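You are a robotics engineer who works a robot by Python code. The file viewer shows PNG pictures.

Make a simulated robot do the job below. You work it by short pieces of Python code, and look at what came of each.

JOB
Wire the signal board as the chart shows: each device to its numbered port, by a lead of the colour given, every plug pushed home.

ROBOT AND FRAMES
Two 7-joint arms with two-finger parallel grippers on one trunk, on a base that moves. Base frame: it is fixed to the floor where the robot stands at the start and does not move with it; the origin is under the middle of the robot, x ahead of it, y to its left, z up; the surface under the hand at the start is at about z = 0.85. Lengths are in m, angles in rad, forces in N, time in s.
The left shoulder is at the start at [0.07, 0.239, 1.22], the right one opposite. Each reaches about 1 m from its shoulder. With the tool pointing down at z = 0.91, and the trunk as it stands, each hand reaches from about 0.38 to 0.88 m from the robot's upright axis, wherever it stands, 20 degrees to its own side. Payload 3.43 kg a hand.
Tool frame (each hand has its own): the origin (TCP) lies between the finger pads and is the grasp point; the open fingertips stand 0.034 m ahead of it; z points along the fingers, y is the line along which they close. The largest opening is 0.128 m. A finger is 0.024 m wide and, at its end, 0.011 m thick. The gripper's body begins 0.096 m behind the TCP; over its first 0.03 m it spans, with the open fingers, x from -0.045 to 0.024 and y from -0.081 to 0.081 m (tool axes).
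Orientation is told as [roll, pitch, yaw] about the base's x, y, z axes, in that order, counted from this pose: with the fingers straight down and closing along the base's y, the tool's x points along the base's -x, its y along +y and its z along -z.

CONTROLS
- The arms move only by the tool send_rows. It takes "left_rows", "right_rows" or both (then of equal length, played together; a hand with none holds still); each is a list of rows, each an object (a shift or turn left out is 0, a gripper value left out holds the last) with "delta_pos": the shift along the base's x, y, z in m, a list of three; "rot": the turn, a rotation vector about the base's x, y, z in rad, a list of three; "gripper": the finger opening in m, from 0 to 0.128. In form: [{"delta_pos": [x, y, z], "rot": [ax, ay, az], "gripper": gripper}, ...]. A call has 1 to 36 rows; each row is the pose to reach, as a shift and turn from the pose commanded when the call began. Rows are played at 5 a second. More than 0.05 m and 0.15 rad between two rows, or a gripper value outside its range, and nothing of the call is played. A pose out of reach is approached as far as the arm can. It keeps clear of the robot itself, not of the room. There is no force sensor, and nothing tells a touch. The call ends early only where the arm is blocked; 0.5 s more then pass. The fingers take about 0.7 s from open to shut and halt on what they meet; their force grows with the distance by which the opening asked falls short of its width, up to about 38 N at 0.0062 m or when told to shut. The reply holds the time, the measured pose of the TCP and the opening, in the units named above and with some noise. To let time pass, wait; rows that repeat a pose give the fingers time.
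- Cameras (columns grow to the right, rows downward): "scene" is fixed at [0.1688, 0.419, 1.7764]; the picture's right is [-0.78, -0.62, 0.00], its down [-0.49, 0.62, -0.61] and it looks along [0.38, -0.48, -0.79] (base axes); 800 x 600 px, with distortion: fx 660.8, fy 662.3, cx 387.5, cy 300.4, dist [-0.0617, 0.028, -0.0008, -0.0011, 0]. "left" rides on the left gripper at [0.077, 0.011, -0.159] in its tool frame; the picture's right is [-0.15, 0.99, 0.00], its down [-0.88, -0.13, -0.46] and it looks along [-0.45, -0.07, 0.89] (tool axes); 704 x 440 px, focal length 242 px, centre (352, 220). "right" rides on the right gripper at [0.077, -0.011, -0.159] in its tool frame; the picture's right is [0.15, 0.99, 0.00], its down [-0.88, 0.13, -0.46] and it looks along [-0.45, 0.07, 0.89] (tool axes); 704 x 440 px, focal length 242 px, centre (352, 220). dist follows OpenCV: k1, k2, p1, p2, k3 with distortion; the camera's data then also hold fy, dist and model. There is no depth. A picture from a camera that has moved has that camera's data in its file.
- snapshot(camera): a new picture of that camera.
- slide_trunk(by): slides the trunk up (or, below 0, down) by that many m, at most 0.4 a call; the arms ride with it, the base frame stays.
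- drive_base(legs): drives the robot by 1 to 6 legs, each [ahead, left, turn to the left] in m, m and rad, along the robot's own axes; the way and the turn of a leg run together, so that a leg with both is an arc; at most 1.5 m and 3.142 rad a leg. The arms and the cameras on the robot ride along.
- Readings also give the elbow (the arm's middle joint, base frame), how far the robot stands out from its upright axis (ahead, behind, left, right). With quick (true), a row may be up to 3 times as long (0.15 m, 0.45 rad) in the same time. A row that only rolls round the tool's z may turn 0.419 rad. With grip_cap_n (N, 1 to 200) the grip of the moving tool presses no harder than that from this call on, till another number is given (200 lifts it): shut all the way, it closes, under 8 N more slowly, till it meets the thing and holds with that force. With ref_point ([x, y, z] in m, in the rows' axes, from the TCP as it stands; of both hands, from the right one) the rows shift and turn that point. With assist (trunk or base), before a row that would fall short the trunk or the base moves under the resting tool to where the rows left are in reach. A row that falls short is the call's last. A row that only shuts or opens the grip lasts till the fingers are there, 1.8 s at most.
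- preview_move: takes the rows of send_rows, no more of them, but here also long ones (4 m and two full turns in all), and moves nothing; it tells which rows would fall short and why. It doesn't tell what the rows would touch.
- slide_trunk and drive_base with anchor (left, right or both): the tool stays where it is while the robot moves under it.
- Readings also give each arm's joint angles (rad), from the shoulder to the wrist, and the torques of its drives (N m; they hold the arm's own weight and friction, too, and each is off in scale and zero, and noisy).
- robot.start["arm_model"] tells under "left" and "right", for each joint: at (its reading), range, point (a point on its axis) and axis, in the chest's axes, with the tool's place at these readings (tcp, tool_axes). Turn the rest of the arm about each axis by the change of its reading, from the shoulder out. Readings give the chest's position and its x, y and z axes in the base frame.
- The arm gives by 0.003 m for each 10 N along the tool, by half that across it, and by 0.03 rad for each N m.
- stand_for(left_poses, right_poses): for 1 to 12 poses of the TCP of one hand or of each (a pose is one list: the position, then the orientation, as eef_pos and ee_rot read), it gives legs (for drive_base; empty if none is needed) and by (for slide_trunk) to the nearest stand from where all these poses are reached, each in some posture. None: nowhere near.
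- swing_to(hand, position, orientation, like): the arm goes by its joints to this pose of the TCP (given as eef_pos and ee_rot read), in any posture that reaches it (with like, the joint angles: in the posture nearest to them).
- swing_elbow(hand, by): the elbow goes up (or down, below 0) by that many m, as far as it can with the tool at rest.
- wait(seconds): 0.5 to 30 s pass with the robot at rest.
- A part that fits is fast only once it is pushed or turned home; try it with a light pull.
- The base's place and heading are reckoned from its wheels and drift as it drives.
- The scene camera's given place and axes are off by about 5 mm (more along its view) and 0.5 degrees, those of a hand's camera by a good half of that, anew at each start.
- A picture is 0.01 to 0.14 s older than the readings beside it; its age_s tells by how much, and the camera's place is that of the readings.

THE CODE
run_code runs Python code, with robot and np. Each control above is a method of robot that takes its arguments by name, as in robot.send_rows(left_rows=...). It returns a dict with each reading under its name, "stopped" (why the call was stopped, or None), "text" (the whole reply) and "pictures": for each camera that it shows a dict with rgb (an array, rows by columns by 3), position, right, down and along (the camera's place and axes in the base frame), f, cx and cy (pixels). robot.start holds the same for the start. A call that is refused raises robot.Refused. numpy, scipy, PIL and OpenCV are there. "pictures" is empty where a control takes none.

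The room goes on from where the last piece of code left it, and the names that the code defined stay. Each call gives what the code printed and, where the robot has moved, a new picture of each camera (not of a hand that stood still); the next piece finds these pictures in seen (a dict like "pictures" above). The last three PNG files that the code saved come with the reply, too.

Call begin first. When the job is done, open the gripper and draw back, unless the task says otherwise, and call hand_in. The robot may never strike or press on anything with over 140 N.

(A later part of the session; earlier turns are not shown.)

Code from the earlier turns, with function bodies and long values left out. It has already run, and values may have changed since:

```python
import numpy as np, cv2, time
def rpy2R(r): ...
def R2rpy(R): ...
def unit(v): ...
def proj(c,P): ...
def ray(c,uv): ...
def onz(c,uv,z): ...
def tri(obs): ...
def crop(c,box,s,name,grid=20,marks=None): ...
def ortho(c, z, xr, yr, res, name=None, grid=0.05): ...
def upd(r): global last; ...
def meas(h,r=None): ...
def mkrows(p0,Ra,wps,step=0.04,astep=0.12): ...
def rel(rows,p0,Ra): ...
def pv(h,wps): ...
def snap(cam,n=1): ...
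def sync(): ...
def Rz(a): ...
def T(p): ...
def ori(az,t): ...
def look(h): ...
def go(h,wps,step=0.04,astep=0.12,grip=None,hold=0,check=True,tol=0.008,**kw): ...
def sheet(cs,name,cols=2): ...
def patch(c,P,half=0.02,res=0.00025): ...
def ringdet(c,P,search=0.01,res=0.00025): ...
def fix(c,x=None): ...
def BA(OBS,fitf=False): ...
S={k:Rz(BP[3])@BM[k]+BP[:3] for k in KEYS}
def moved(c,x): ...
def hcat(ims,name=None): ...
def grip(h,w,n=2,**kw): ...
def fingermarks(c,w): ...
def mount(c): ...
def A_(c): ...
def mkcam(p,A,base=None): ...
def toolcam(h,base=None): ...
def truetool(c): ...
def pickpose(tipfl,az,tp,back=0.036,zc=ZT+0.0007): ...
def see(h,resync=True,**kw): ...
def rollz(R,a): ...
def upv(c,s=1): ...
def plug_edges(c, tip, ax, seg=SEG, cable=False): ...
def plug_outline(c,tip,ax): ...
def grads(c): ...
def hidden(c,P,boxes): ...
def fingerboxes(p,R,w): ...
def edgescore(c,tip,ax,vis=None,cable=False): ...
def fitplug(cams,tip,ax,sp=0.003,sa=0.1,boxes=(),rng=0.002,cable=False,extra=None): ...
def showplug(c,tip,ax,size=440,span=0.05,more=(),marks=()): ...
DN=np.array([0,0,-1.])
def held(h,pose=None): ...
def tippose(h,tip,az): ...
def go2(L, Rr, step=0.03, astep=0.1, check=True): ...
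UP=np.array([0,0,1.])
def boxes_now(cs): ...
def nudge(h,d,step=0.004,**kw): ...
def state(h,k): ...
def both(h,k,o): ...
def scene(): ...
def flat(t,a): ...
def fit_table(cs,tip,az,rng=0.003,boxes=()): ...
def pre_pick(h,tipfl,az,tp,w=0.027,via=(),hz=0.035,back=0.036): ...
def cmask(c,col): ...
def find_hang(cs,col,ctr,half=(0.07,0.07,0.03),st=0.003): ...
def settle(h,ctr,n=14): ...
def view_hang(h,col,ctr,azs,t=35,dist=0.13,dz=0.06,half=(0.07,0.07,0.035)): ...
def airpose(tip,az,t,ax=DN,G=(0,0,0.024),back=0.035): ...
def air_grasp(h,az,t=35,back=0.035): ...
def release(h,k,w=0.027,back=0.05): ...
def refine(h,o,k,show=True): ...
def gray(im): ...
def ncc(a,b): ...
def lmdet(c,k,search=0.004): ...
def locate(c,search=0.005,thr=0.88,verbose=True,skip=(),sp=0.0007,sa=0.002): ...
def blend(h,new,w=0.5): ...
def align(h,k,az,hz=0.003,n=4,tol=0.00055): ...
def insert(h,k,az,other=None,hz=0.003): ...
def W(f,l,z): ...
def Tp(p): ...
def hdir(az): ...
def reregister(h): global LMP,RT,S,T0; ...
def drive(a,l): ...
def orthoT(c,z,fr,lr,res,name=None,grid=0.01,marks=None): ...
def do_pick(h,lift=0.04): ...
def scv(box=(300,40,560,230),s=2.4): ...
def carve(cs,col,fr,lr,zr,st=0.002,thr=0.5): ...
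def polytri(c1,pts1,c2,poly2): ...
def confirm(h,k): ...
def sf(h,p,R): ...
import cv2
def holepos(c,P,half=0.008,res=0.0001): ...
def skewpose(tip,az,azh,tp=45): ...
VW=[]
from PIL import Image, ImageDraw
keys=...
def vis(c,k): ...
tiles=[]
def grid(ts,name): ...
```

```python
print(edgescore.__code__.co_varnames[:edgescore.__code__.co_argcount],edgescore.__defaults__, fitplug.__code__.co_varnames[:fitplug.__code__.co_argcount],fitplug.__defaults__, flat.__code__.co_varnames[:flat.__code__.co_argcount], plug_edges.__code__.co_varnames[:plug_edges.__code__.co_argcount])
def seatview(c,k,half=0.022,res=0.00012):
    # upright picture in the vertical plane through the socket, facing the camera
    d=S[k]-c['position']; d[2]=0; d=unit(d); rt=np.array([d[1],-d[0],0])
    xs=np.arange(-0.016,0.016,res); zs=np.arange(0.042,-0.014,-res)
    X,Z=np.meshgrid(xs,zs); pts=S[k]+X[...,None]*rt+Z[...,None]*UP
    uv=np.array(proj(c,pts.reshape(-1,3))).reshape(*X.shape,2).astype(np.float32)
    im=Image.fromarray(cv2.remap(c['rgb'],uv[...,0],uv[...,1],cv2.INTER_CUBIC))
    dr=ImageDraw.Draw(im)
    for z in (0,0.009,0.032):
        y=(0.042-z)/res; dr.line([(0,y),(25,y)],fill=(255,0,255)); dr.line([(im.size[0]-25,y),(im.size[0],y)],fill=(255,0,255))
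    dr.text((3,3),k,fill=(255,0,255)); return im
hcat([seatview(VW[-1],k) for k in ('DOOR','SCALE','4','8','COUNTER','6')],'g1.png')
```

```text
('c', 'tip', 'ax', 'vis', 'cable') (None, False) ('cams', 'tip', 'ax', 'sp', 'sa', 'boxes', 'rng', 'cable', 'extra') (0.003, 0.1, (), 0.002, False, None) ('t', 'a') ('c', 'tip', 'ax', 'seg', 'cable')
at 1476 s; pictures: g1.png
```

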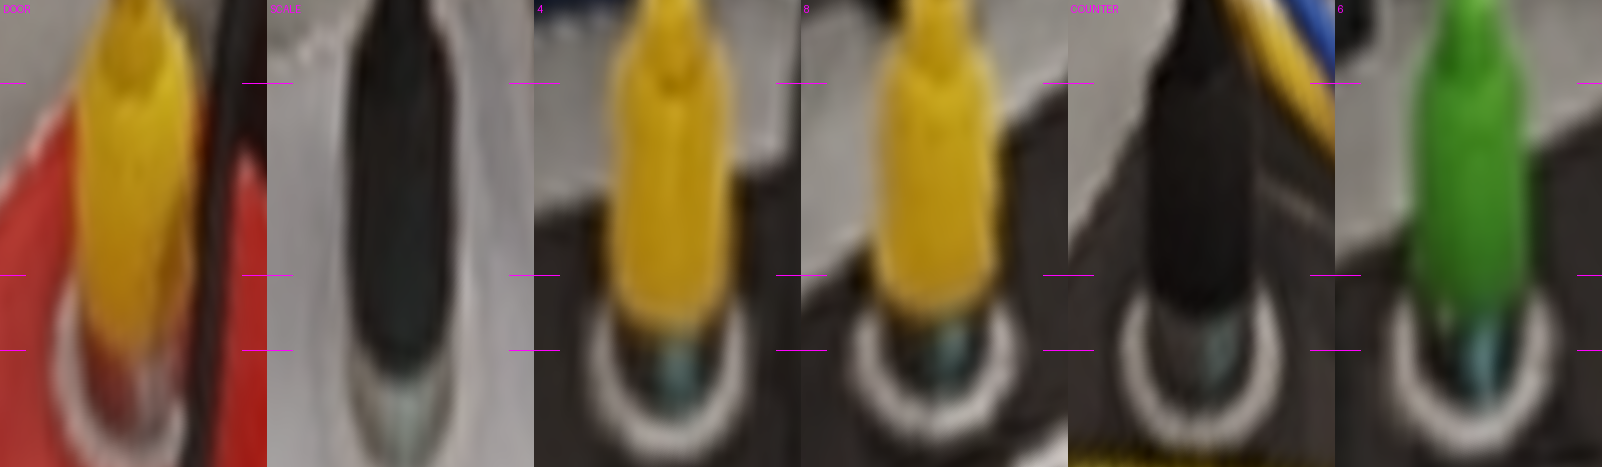

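```python
ds=np.arange(-0.016,-0.0069,0.00025)
for k in keys:
    cs=[c for c in VW if vis(c,k)]
    M=np.array([[float(np.sum(edgescore(c,S[k]+UP*d,DN))) for d in ds] for c in cs])
    print(k.ljust(9),'all views %.1f'%(ds[M.sum(0).argmax()]*1000),' each',np.round(ds[M.argmax(1)]*1000,1))
```

```text
1         all views -10.7  each [-10.5 -11.  -11.2 -10.7 -10.2]
2         all views -11.2  each [-10.7 -11.7 -10.5 -11.7 -10.7]
3         all views -11.2  each [ -9.5 -12.2 -11.7 -12.2  -7.  -10.7]
4         all views -12.0  each [-11.7 -12.  -12.2 -12.2 -11.5 -12. ]
5         all views -11.5  each [-11.5 -11.  -11.2 -10.7 -11.5]
6         all views -11.7  each [ -9.5  -7.7 -11.2 -12.2 -11.5]
7         all views -11.2  each [-11.2 -11.7 -11.  -10.7 -11.5]
8         all views -12.5  each [-12.  -12.5 -12.2 -16.  -13.5]
9         all views -12.5  each [ -9.2 -12.7 -11.5  -7.  -11. ]
10        all views -12.0  each [-11.7 -12.5 -12.5 -12.5]
CAMERA    all views -11.0  each [-13.5 -11.5 -11.2 -11.2 -10.5 -10.7]
LIGHT     all views -11.5  each [-10.7 -11.5 -11.7 -12.  -11.7 -11. ]
BARRIER   all views -11.2  each [-11.5 -11.  -11.2 -11.5  -7.2]
VALVE     all views -11.0  each [-12.  -11.  -10.5 -11.5]
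COMPUTER  all views -12.5  each [-10.  -12.5 -12.7 -11.5]
STOP      all views -12.0  each [-11.  -14.2]
SCALE     all views -10.7  each [-11.  -11.2 -10. ]
DOOR      all views -11.7  each [-11.7  -7.   -9.  -12.2]
COUNTER   all views -11.2  each [-11.5 -10.   -7.5 -11.5 -12.2]
HORN      all views -11.2  each [-11.2 -10.5 -11.2 -11.5]
at 1476 s; pictures: none, as the robot has not moved
```

```python
hcat([seatview(VW[4],k) for k in ('1','2','3','5','7','8')],'g1.png')
hcat([seatview(VW[7],k) for k in ('1','2','3','SCALE','STOP','HORN')],'g2.png')
hcat([seatview(VW[1],k) for k in ('LIGHT','BARRIER','VALVE','COMPUTER')]+[seatview(VW[4],'CAMERA'),seatview(VW[2],'CAMERA')],'g3.png')
```

```text
at 1476 s; pictures: g1.png, g2.png, g3.png
```

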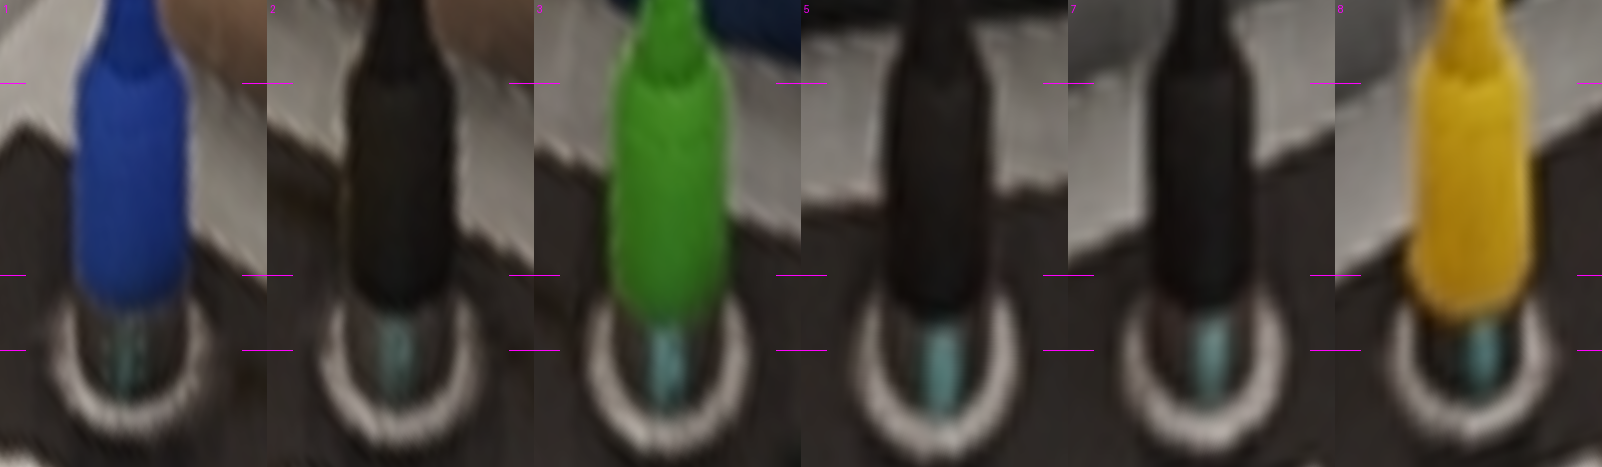

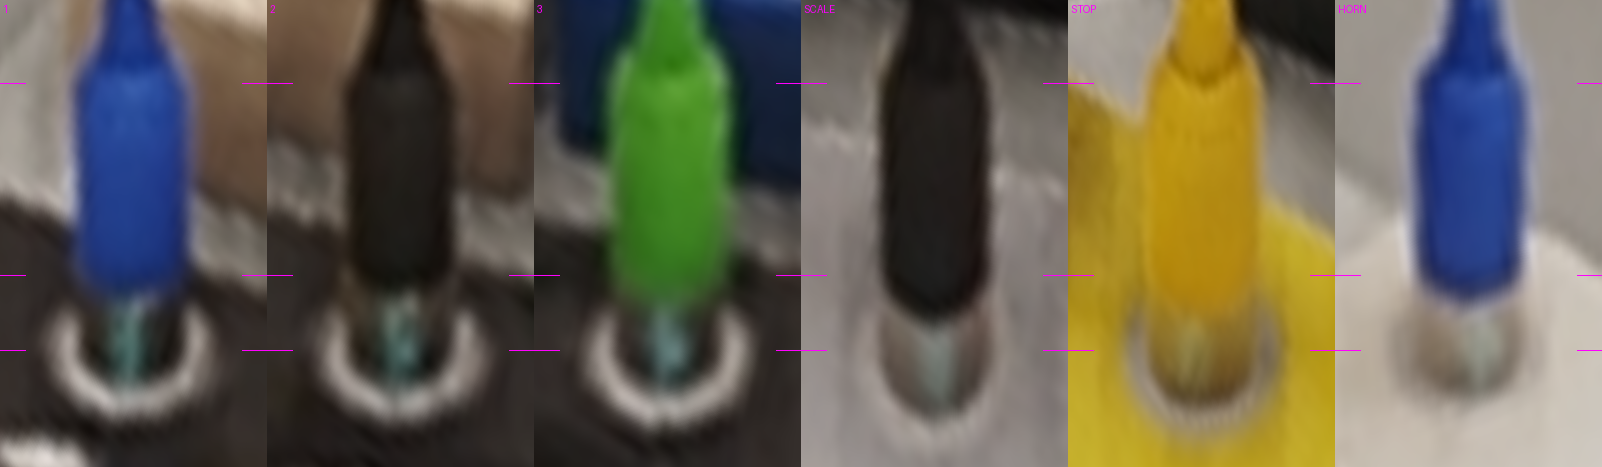

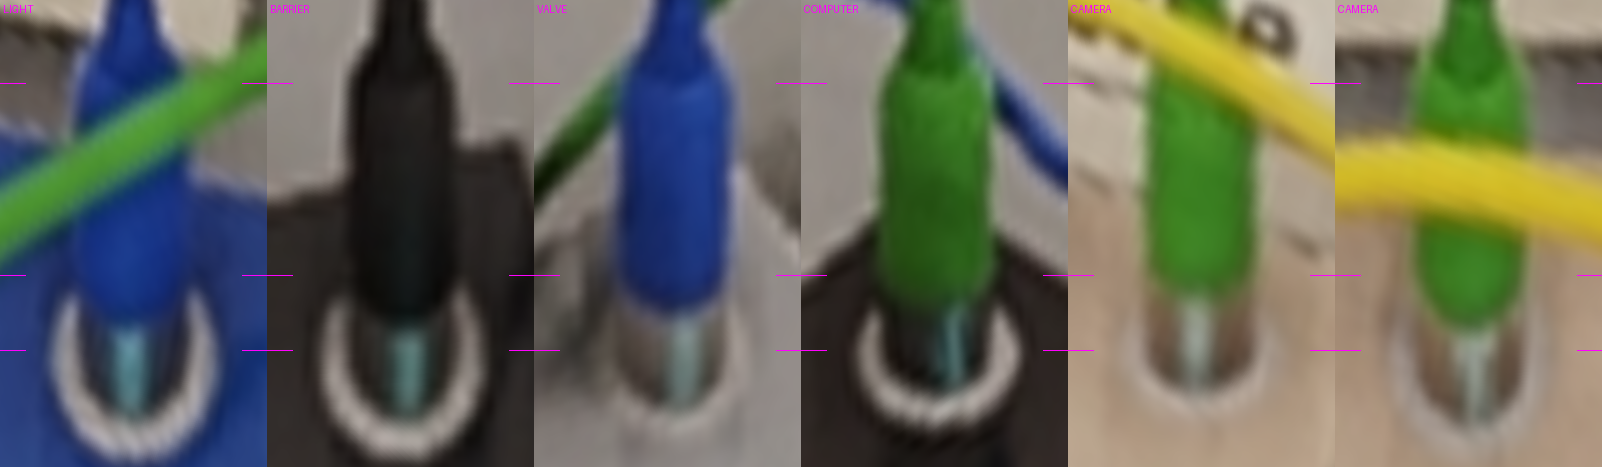

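```python
go('left',[(W(0.56,-0.10,1.20),ori(-10,25)),(W(0.46,0.40,1.22),ori(10,10))])
grip('right',0.128)
go('right',[(W(0.45,-0.68,1.20),ori(10,15))])
robot.wait(seconds=2)
c=robot.snapshot(camera='scene')['pictures']['scene']
a=robot.start['pictures']['scene']['rgb']; b=c['rgb']
hcat([Image.fromarray(a),Image.fromarray(b)],'v.png')
hcat([Image.fromarray(((a.astype(int)+b)//2).astype(np.uint8)).resize((1600,1200))],'v2.png')
cl=snap('left'); hcat([upv(cl,2)],'v3.png')
```

```text
at 1486 s; pictures: scene, right, left, v.png, v2.png, v3.png
```

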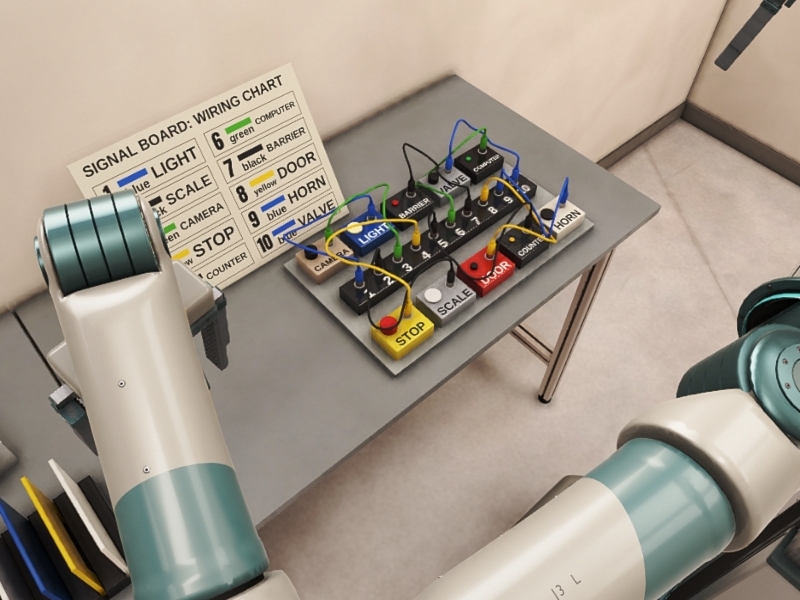

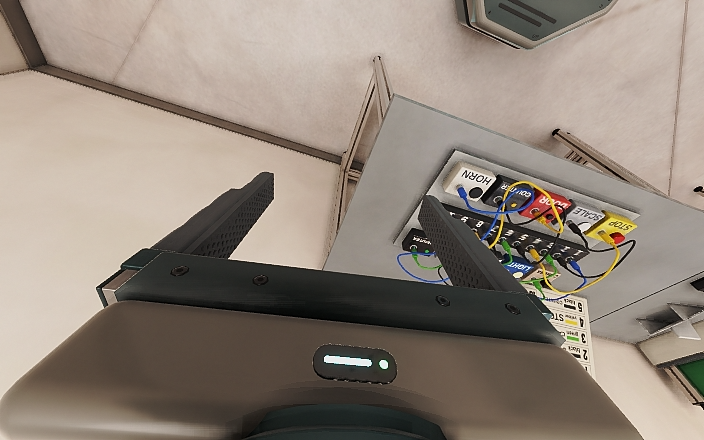

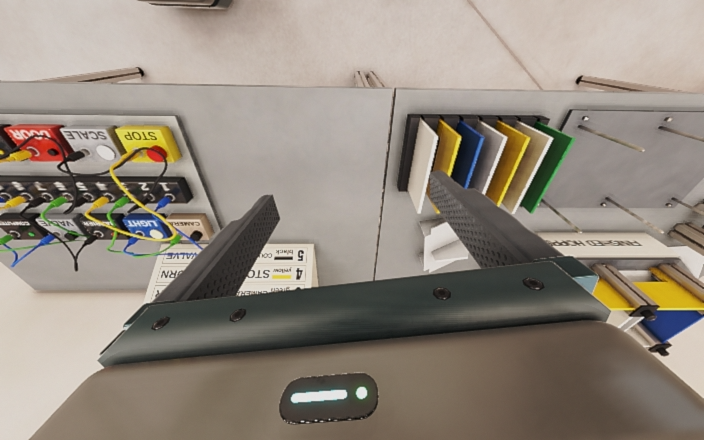

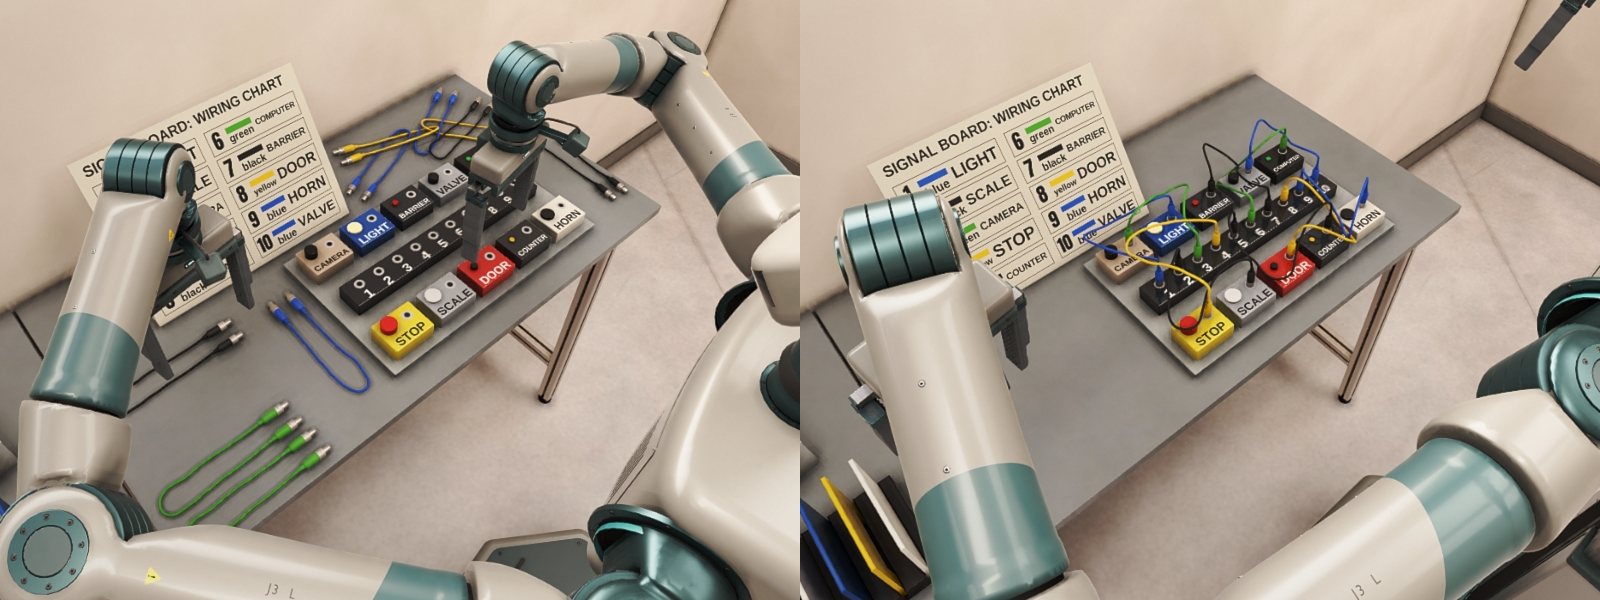

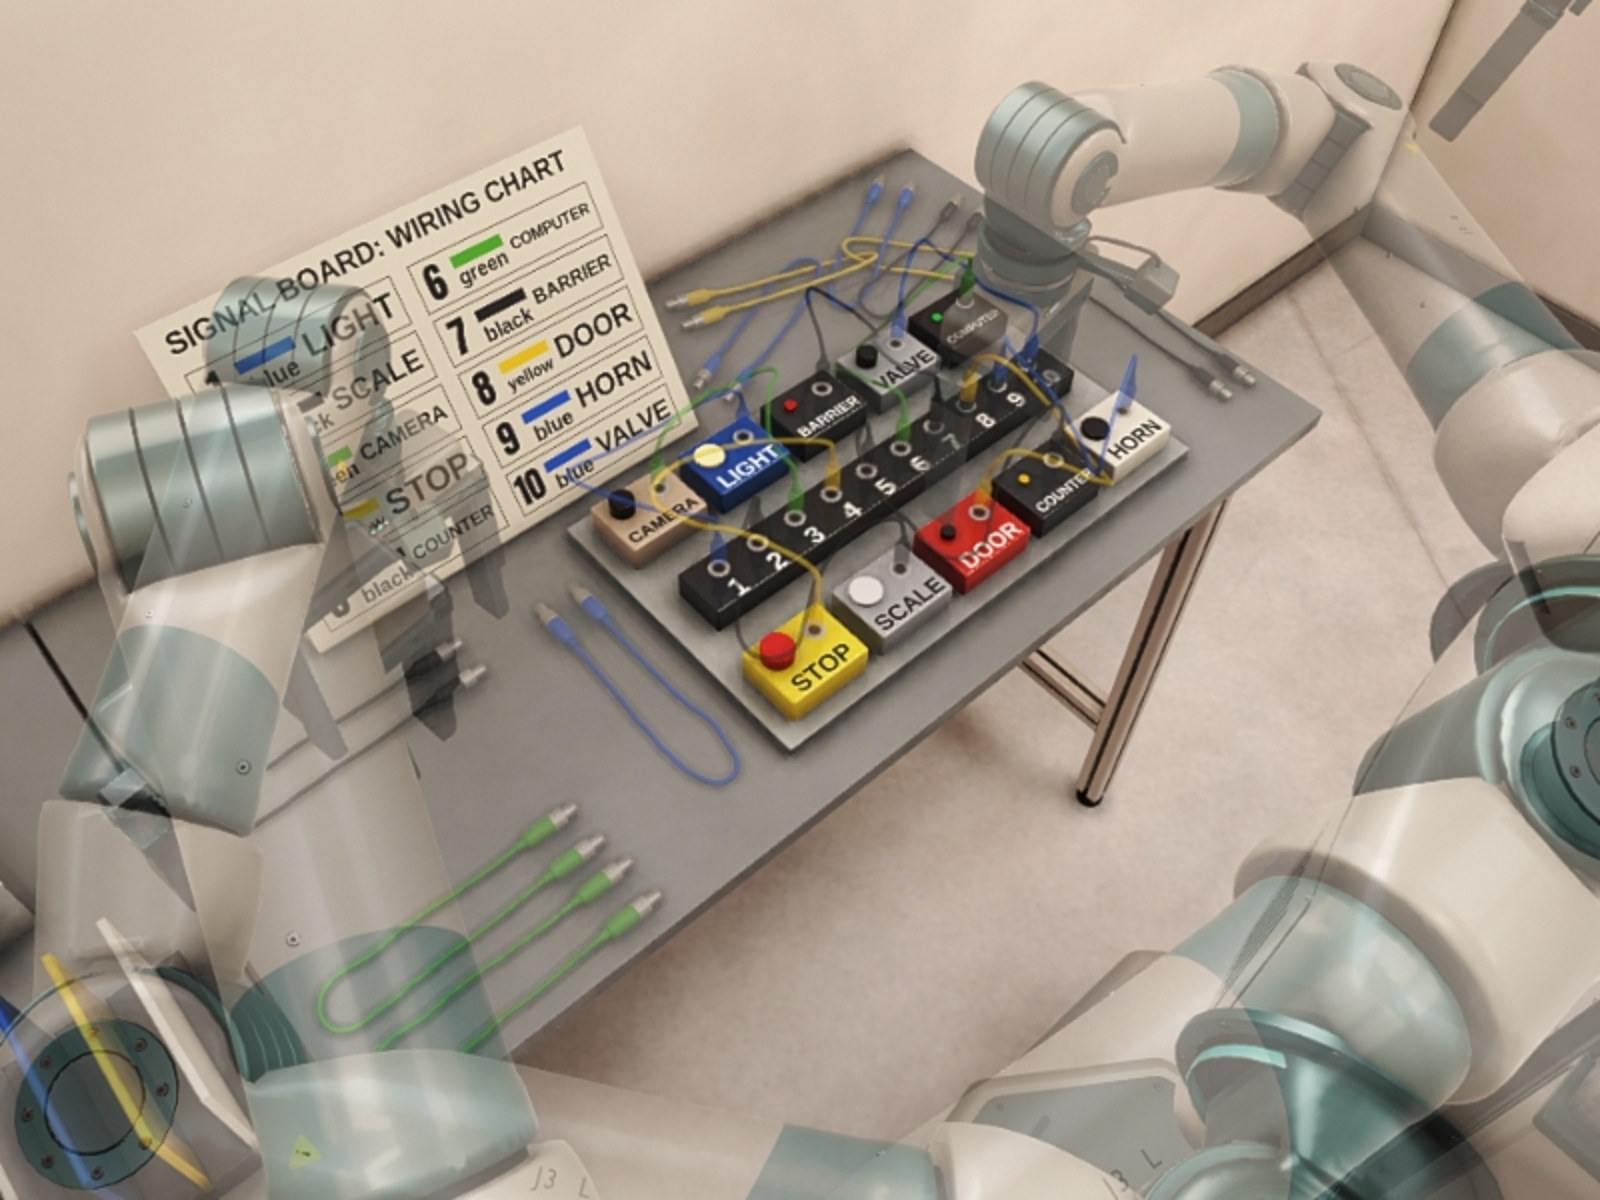

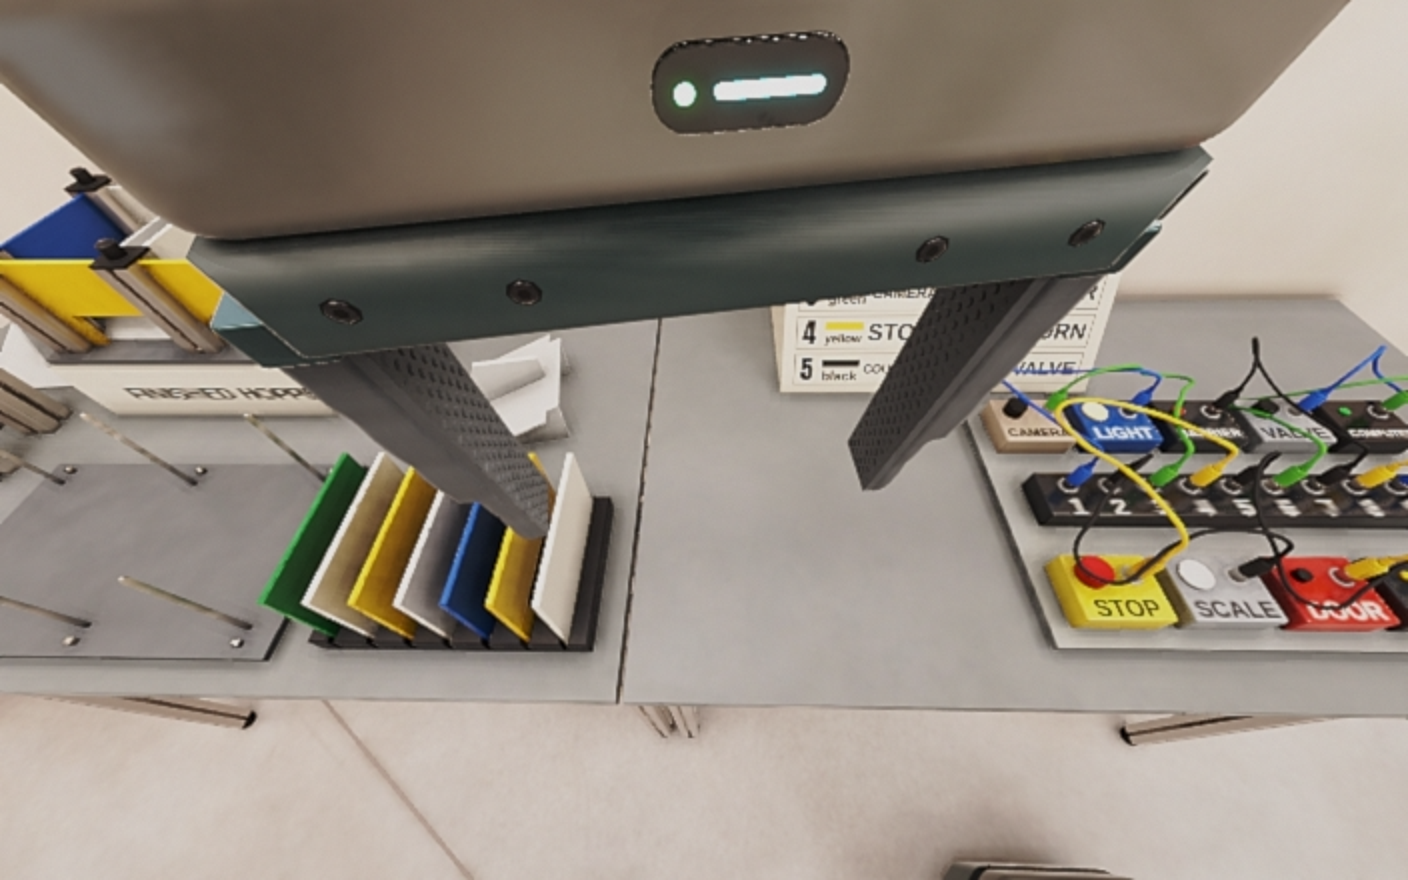

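Request:
hand_in()

```text
Handed in.
```

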